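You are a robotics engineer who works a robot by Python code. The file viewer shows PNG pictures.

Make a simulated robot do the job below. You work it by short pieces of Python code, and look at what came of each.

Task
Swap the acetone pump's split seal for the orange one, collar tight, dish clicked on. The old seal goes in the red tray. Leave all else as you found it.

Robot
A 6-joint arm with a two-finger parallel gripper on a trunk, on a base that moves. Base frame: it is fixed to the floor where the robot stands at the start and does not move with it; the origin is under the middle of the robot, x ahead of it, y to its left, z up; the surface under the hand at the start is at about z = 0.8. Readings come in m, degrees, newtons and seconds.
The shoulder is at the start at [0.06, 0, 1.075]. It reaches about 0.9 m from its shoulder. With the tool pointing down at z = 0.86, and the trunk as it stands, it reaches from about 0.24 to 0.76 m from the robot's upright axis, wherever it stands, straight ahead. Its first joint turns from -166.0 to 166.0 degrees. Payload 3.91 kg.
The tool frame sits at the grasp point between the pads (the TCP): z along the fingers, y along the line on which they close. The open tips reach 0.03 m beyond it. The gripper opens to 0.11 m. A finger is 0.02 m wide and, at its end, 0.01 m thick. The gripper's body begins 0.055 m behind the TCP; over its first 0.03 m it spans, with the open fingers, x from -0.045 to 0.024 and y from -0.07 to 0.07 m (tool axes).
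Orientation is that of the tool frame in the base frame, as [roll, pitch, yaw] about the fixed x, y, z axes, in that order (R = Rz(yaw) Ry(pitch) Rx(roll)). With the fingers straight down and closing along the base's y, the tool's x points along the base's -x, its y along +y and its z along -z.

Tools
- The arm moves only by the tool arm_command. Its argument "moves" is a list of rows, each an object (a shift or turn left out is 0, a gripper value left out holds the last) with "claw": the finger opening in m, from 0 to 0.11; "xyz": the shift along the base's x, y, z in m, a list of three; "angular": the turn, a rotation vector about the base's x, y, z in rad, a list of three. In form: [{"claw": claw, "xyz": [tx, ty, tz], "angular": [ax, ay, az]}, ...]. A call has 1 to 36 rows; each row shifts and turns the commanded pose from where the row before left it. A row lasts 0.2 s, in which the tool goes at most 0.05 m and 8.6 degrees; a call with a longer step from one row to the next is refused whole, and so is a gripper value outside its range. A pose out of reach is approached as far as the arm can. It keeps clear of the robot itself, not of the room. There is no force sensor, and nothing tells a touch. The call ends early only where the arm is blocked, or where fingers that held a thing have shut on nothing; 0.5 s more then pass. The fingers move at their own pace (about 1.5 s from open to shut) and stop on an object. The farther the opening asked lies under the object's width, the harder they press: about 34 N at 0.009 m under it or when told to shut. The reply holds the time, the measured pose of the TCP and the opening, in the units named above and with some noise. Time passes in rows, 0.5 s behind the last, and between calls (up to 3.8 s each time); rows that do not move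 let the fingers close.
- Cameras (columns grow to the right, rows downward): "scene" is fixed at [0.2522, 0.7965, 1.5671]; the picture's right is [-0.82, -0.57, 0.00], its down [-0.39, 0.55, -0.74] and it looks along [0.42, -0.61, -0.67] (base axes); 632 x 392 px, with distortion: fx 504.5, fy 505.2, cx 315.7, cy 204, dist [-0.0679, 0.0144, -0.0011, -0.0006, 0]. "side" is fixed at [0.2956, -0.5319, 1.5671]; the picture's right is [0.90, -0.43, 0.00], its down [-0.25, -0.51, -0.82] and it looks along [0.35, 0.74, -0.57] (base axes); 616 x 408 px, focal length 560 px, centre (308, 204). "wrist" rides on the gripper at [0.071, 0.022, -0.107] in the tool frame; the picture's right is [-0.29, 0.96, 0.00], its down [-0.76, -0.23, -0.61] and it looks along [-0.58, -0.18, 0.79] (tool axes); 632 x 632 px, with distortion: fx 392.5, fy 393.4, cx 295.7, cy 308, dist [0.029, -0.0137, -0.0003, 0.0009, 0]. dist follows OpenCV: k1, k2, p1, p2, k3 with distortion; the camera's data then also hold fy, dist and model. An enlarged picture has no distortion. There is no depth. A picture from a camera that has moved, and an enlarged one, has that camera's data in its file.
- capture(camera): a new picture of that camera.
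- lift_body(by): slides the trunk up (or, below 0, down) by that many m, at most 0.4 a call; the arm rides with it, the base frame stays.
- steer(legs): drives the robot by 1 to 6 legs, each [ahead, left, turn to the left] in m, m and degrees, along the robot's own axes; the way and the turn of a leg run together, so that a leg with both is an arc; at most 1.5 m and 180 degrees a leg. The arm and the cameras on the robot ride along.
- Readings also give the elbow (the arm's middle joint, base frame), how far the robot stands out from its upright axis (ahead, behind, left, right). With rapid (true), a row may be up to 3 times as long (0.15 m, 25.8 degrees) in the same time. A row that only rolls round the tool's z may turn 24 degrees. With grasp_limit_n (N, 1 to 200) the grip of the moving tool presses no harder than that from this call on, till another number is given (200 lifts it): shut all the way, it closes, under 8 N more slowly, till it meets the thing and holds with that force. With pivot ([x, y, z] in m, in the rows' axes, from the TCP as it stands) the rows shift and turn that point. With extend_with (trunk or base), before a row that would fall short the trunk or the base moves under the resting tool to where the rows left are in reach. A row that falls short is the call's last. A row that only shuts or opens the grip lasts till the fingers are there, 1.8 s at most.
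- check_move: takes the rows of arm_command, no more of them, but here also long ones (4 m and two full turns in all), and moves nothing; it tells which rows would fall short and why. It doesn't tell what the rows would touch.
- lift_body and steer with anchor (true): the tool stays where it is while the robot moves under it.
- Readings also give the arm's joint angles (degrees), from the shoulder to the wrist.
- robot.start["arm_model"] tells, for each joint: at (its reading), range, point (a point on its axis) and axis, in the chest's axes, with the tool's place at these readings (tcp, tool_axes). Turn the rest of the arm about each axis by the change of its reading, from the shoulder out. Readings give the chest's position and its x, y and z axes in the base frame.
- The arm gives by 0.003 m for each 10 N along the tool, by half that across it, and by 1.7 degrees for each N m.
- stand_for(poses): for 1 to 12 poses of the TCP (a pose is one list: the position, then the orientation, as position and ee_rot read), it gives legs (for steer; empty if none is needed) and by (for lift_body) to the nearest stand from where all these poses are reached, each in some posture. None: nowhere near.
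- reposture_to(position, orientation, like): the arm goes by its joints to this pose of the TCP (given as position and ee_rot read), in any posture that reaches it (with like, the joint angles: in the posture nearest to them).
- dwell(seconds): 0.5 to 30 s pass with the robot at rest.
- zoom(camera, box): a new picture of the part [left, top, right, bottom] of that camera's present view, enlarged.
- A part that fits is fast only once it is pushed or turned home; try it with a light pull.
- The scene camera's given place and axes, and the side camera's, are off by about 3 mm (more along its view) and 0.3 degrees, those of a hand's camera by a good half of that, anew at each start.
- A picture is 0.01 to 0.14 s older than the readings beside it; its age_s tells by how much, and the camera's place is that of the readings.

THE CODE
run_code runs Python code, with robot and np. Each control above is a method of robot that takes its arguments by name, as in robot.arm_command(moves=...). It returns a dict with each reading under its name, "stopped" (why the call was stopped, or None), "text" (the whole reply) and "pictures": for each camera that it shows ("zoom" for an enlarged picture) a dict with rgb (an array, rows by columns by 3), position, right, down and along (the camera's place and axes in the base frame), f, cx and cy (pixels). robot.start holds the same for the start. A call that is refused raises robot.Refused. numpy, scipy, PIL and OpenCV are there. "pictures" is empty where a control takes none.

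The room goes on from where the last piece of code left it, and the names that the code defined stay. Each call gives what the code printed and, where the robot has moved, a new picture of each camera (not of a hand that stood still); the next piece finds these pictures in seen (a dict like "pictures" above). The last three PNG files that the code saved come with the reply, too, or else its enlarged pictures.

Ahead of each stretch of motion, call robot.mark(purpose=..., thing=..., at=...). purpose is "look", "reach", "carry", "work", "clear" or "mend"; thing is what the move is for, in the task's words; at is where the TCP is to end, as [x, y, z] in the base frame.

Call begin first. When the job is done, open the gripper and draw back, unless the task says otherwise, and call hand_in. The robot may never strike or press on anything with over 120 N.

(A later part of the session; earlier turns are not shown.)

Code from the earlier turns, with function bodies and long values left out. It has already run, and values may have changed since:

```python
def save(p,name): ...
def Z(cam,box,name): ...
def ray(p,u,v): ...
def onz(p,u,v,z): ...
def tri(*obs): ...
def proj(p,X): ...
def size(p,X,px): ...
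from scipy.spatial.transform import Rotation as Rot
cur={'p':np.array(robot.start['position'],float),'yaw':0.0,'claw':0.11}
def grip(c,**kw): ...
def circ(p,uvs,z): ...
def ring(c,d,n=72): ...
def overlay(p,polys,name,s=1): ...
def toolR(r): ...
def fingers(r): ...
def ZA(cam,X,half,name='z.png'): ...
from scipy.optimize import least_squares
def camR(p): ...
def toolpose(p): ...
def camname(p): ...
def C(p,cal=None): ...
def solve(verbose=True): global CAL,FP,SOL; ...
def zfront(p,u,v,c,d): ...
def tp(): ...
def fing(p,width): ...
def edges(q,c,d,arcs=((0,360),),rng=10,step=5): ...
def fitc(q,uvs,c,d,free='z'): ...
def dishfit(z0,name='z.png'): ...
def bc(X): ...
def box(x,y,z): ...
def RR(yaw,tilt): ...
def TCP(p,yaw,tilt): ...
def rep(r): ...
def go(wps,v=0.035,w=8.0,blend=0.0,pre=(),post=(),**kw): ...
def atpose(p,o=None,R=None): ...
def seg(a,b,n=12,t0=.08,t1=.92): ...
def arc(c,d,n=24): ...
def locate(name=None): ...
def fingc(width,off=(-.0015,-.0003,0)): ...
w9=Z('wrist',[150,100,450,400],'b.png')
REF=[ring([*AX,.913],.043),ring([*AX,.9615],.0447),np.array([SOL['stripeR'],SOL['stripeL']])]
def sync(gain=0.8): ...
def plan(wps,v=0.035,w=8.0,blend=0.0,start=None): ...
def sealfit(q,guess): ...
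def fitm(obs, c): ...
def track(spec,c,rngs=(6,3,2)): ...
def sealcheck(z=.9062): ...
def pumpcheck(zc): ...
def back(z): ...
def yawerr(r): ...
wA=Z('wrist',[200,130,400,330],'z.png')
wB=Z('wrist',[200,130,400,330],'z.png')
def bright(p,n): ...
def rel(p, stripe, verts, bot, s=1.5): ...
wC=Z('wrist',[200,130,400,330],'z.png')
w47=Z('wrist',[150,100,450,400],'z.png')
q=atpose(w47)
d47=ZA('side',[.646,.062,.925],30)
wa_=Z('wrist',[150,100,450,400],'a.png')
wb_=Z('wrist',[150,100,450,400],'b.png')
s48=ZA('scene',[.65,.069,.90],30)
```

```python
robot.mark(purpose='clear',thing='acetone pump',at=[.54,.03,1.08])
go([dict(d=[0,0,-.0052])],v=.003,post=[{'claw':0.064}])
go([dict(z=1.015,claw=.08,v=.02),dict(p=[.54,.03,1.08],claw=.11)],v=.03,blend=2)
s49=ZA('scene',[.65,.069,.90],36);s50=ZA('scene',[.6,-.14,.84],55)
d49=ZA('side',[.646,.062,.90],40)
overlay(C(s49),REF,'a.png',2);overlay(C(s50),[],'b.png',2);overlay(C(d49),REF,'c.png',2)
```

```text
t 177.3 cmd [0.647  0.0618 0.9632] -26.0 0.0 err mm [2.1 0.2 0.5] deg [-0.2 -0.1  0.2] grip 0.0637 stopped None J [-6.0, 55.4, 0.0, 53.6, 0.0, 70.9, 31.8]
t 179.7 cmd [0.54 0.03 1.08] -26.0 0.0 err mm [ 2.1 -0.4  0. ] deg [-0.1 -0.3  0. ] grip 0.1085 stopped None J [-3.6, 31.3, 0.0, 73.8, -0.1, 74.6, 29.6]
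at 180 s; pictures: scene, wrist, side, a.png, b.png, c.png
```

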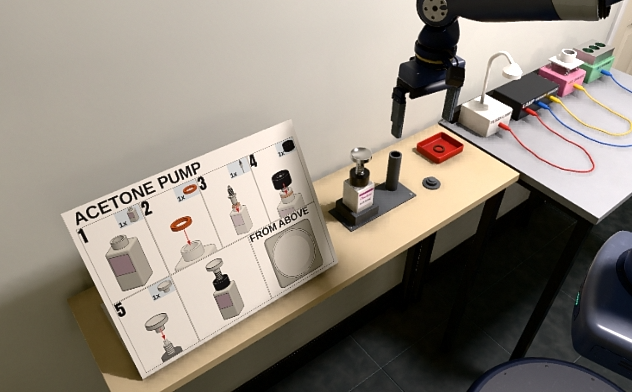

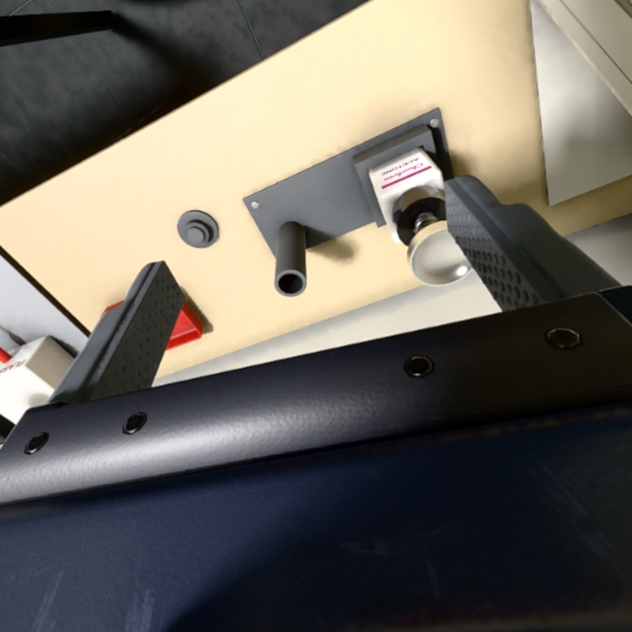

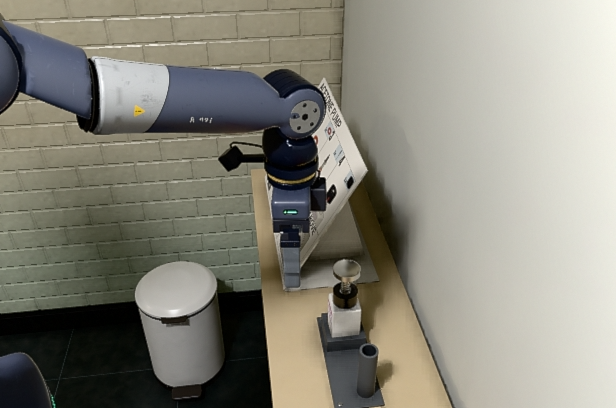

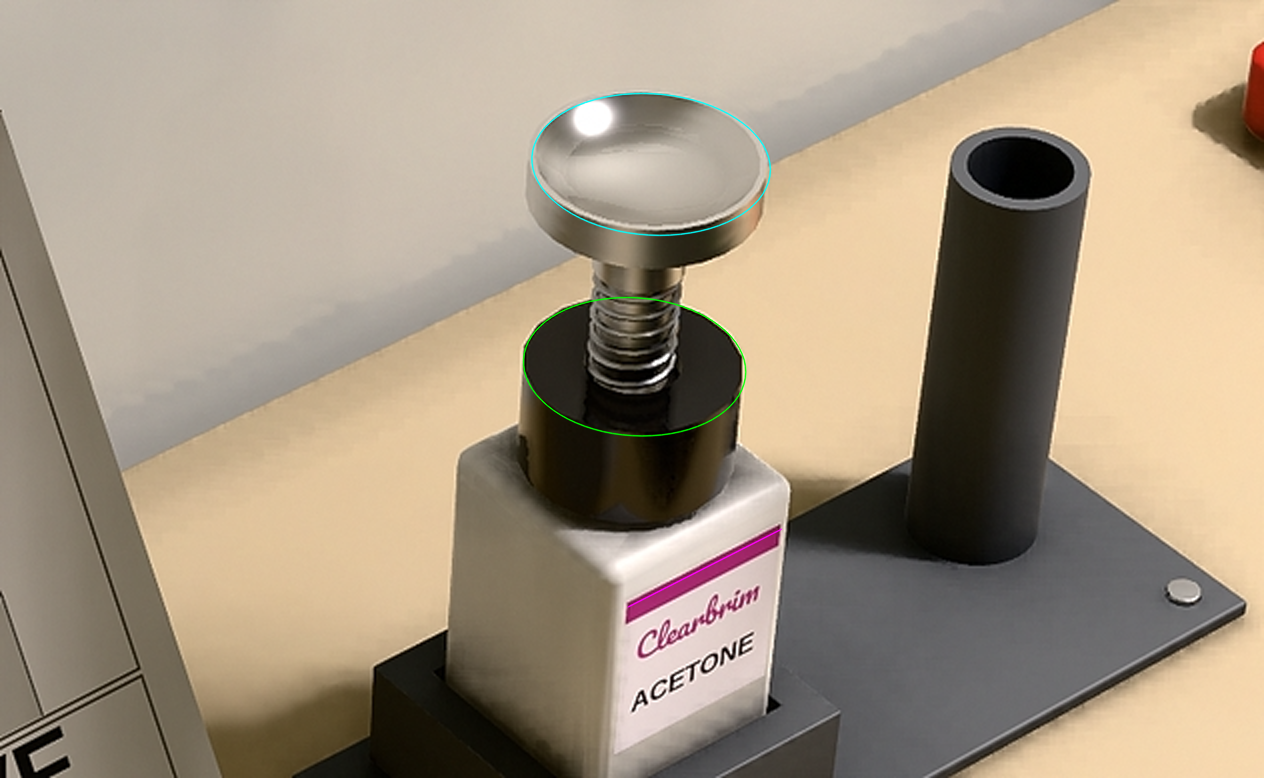

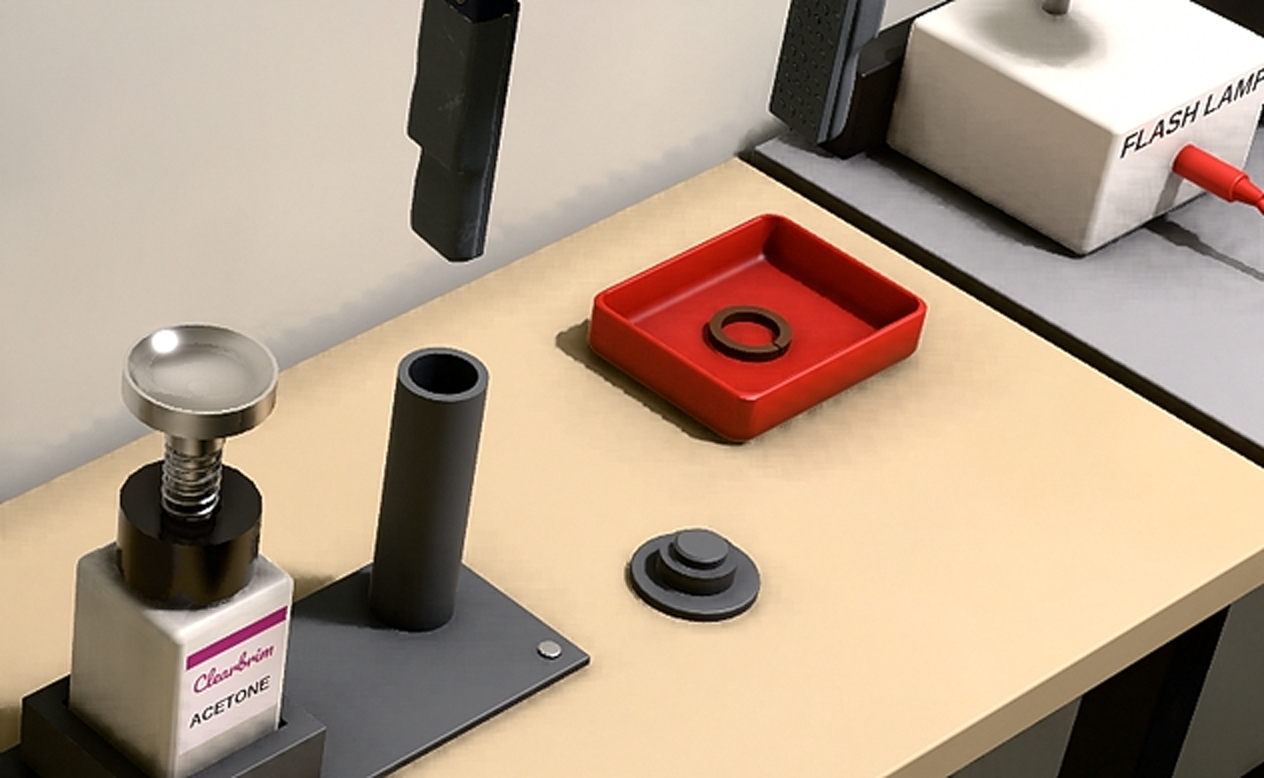

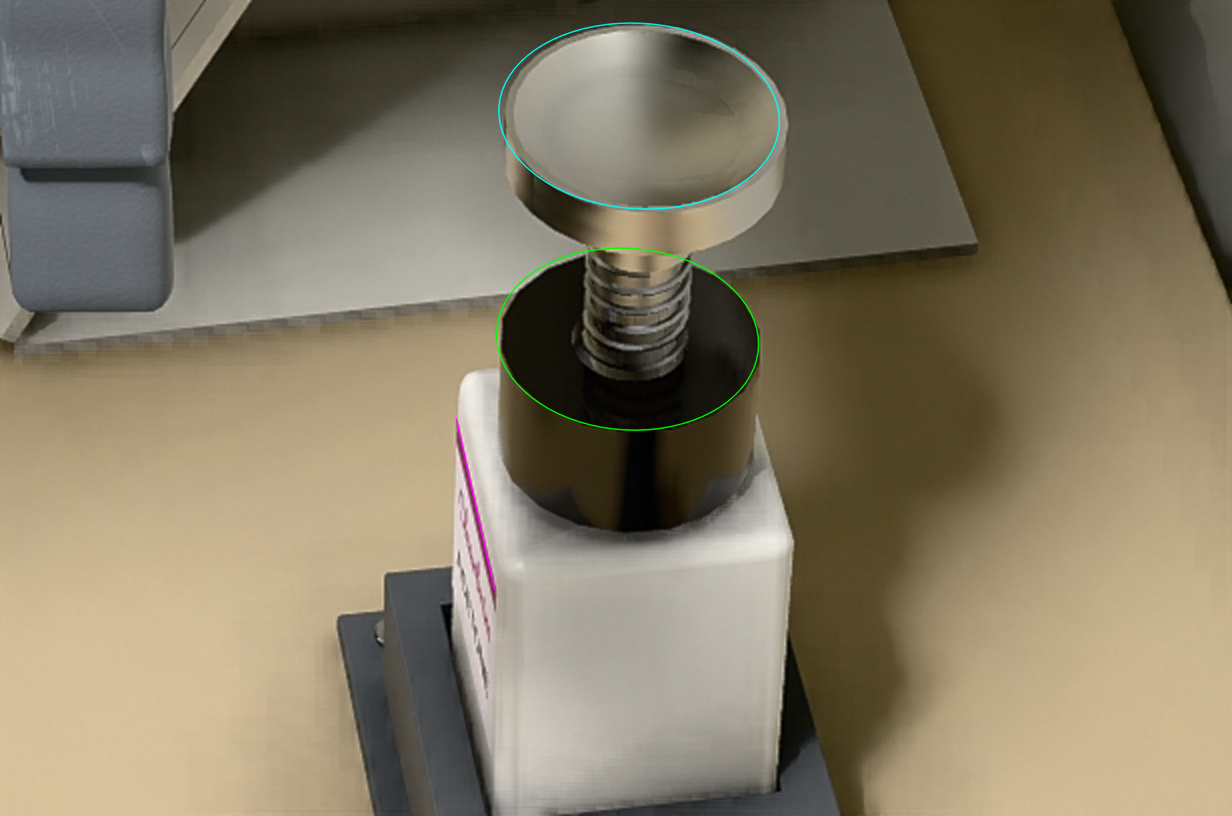

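Request:
hand_in()

```text
Handed in.
```

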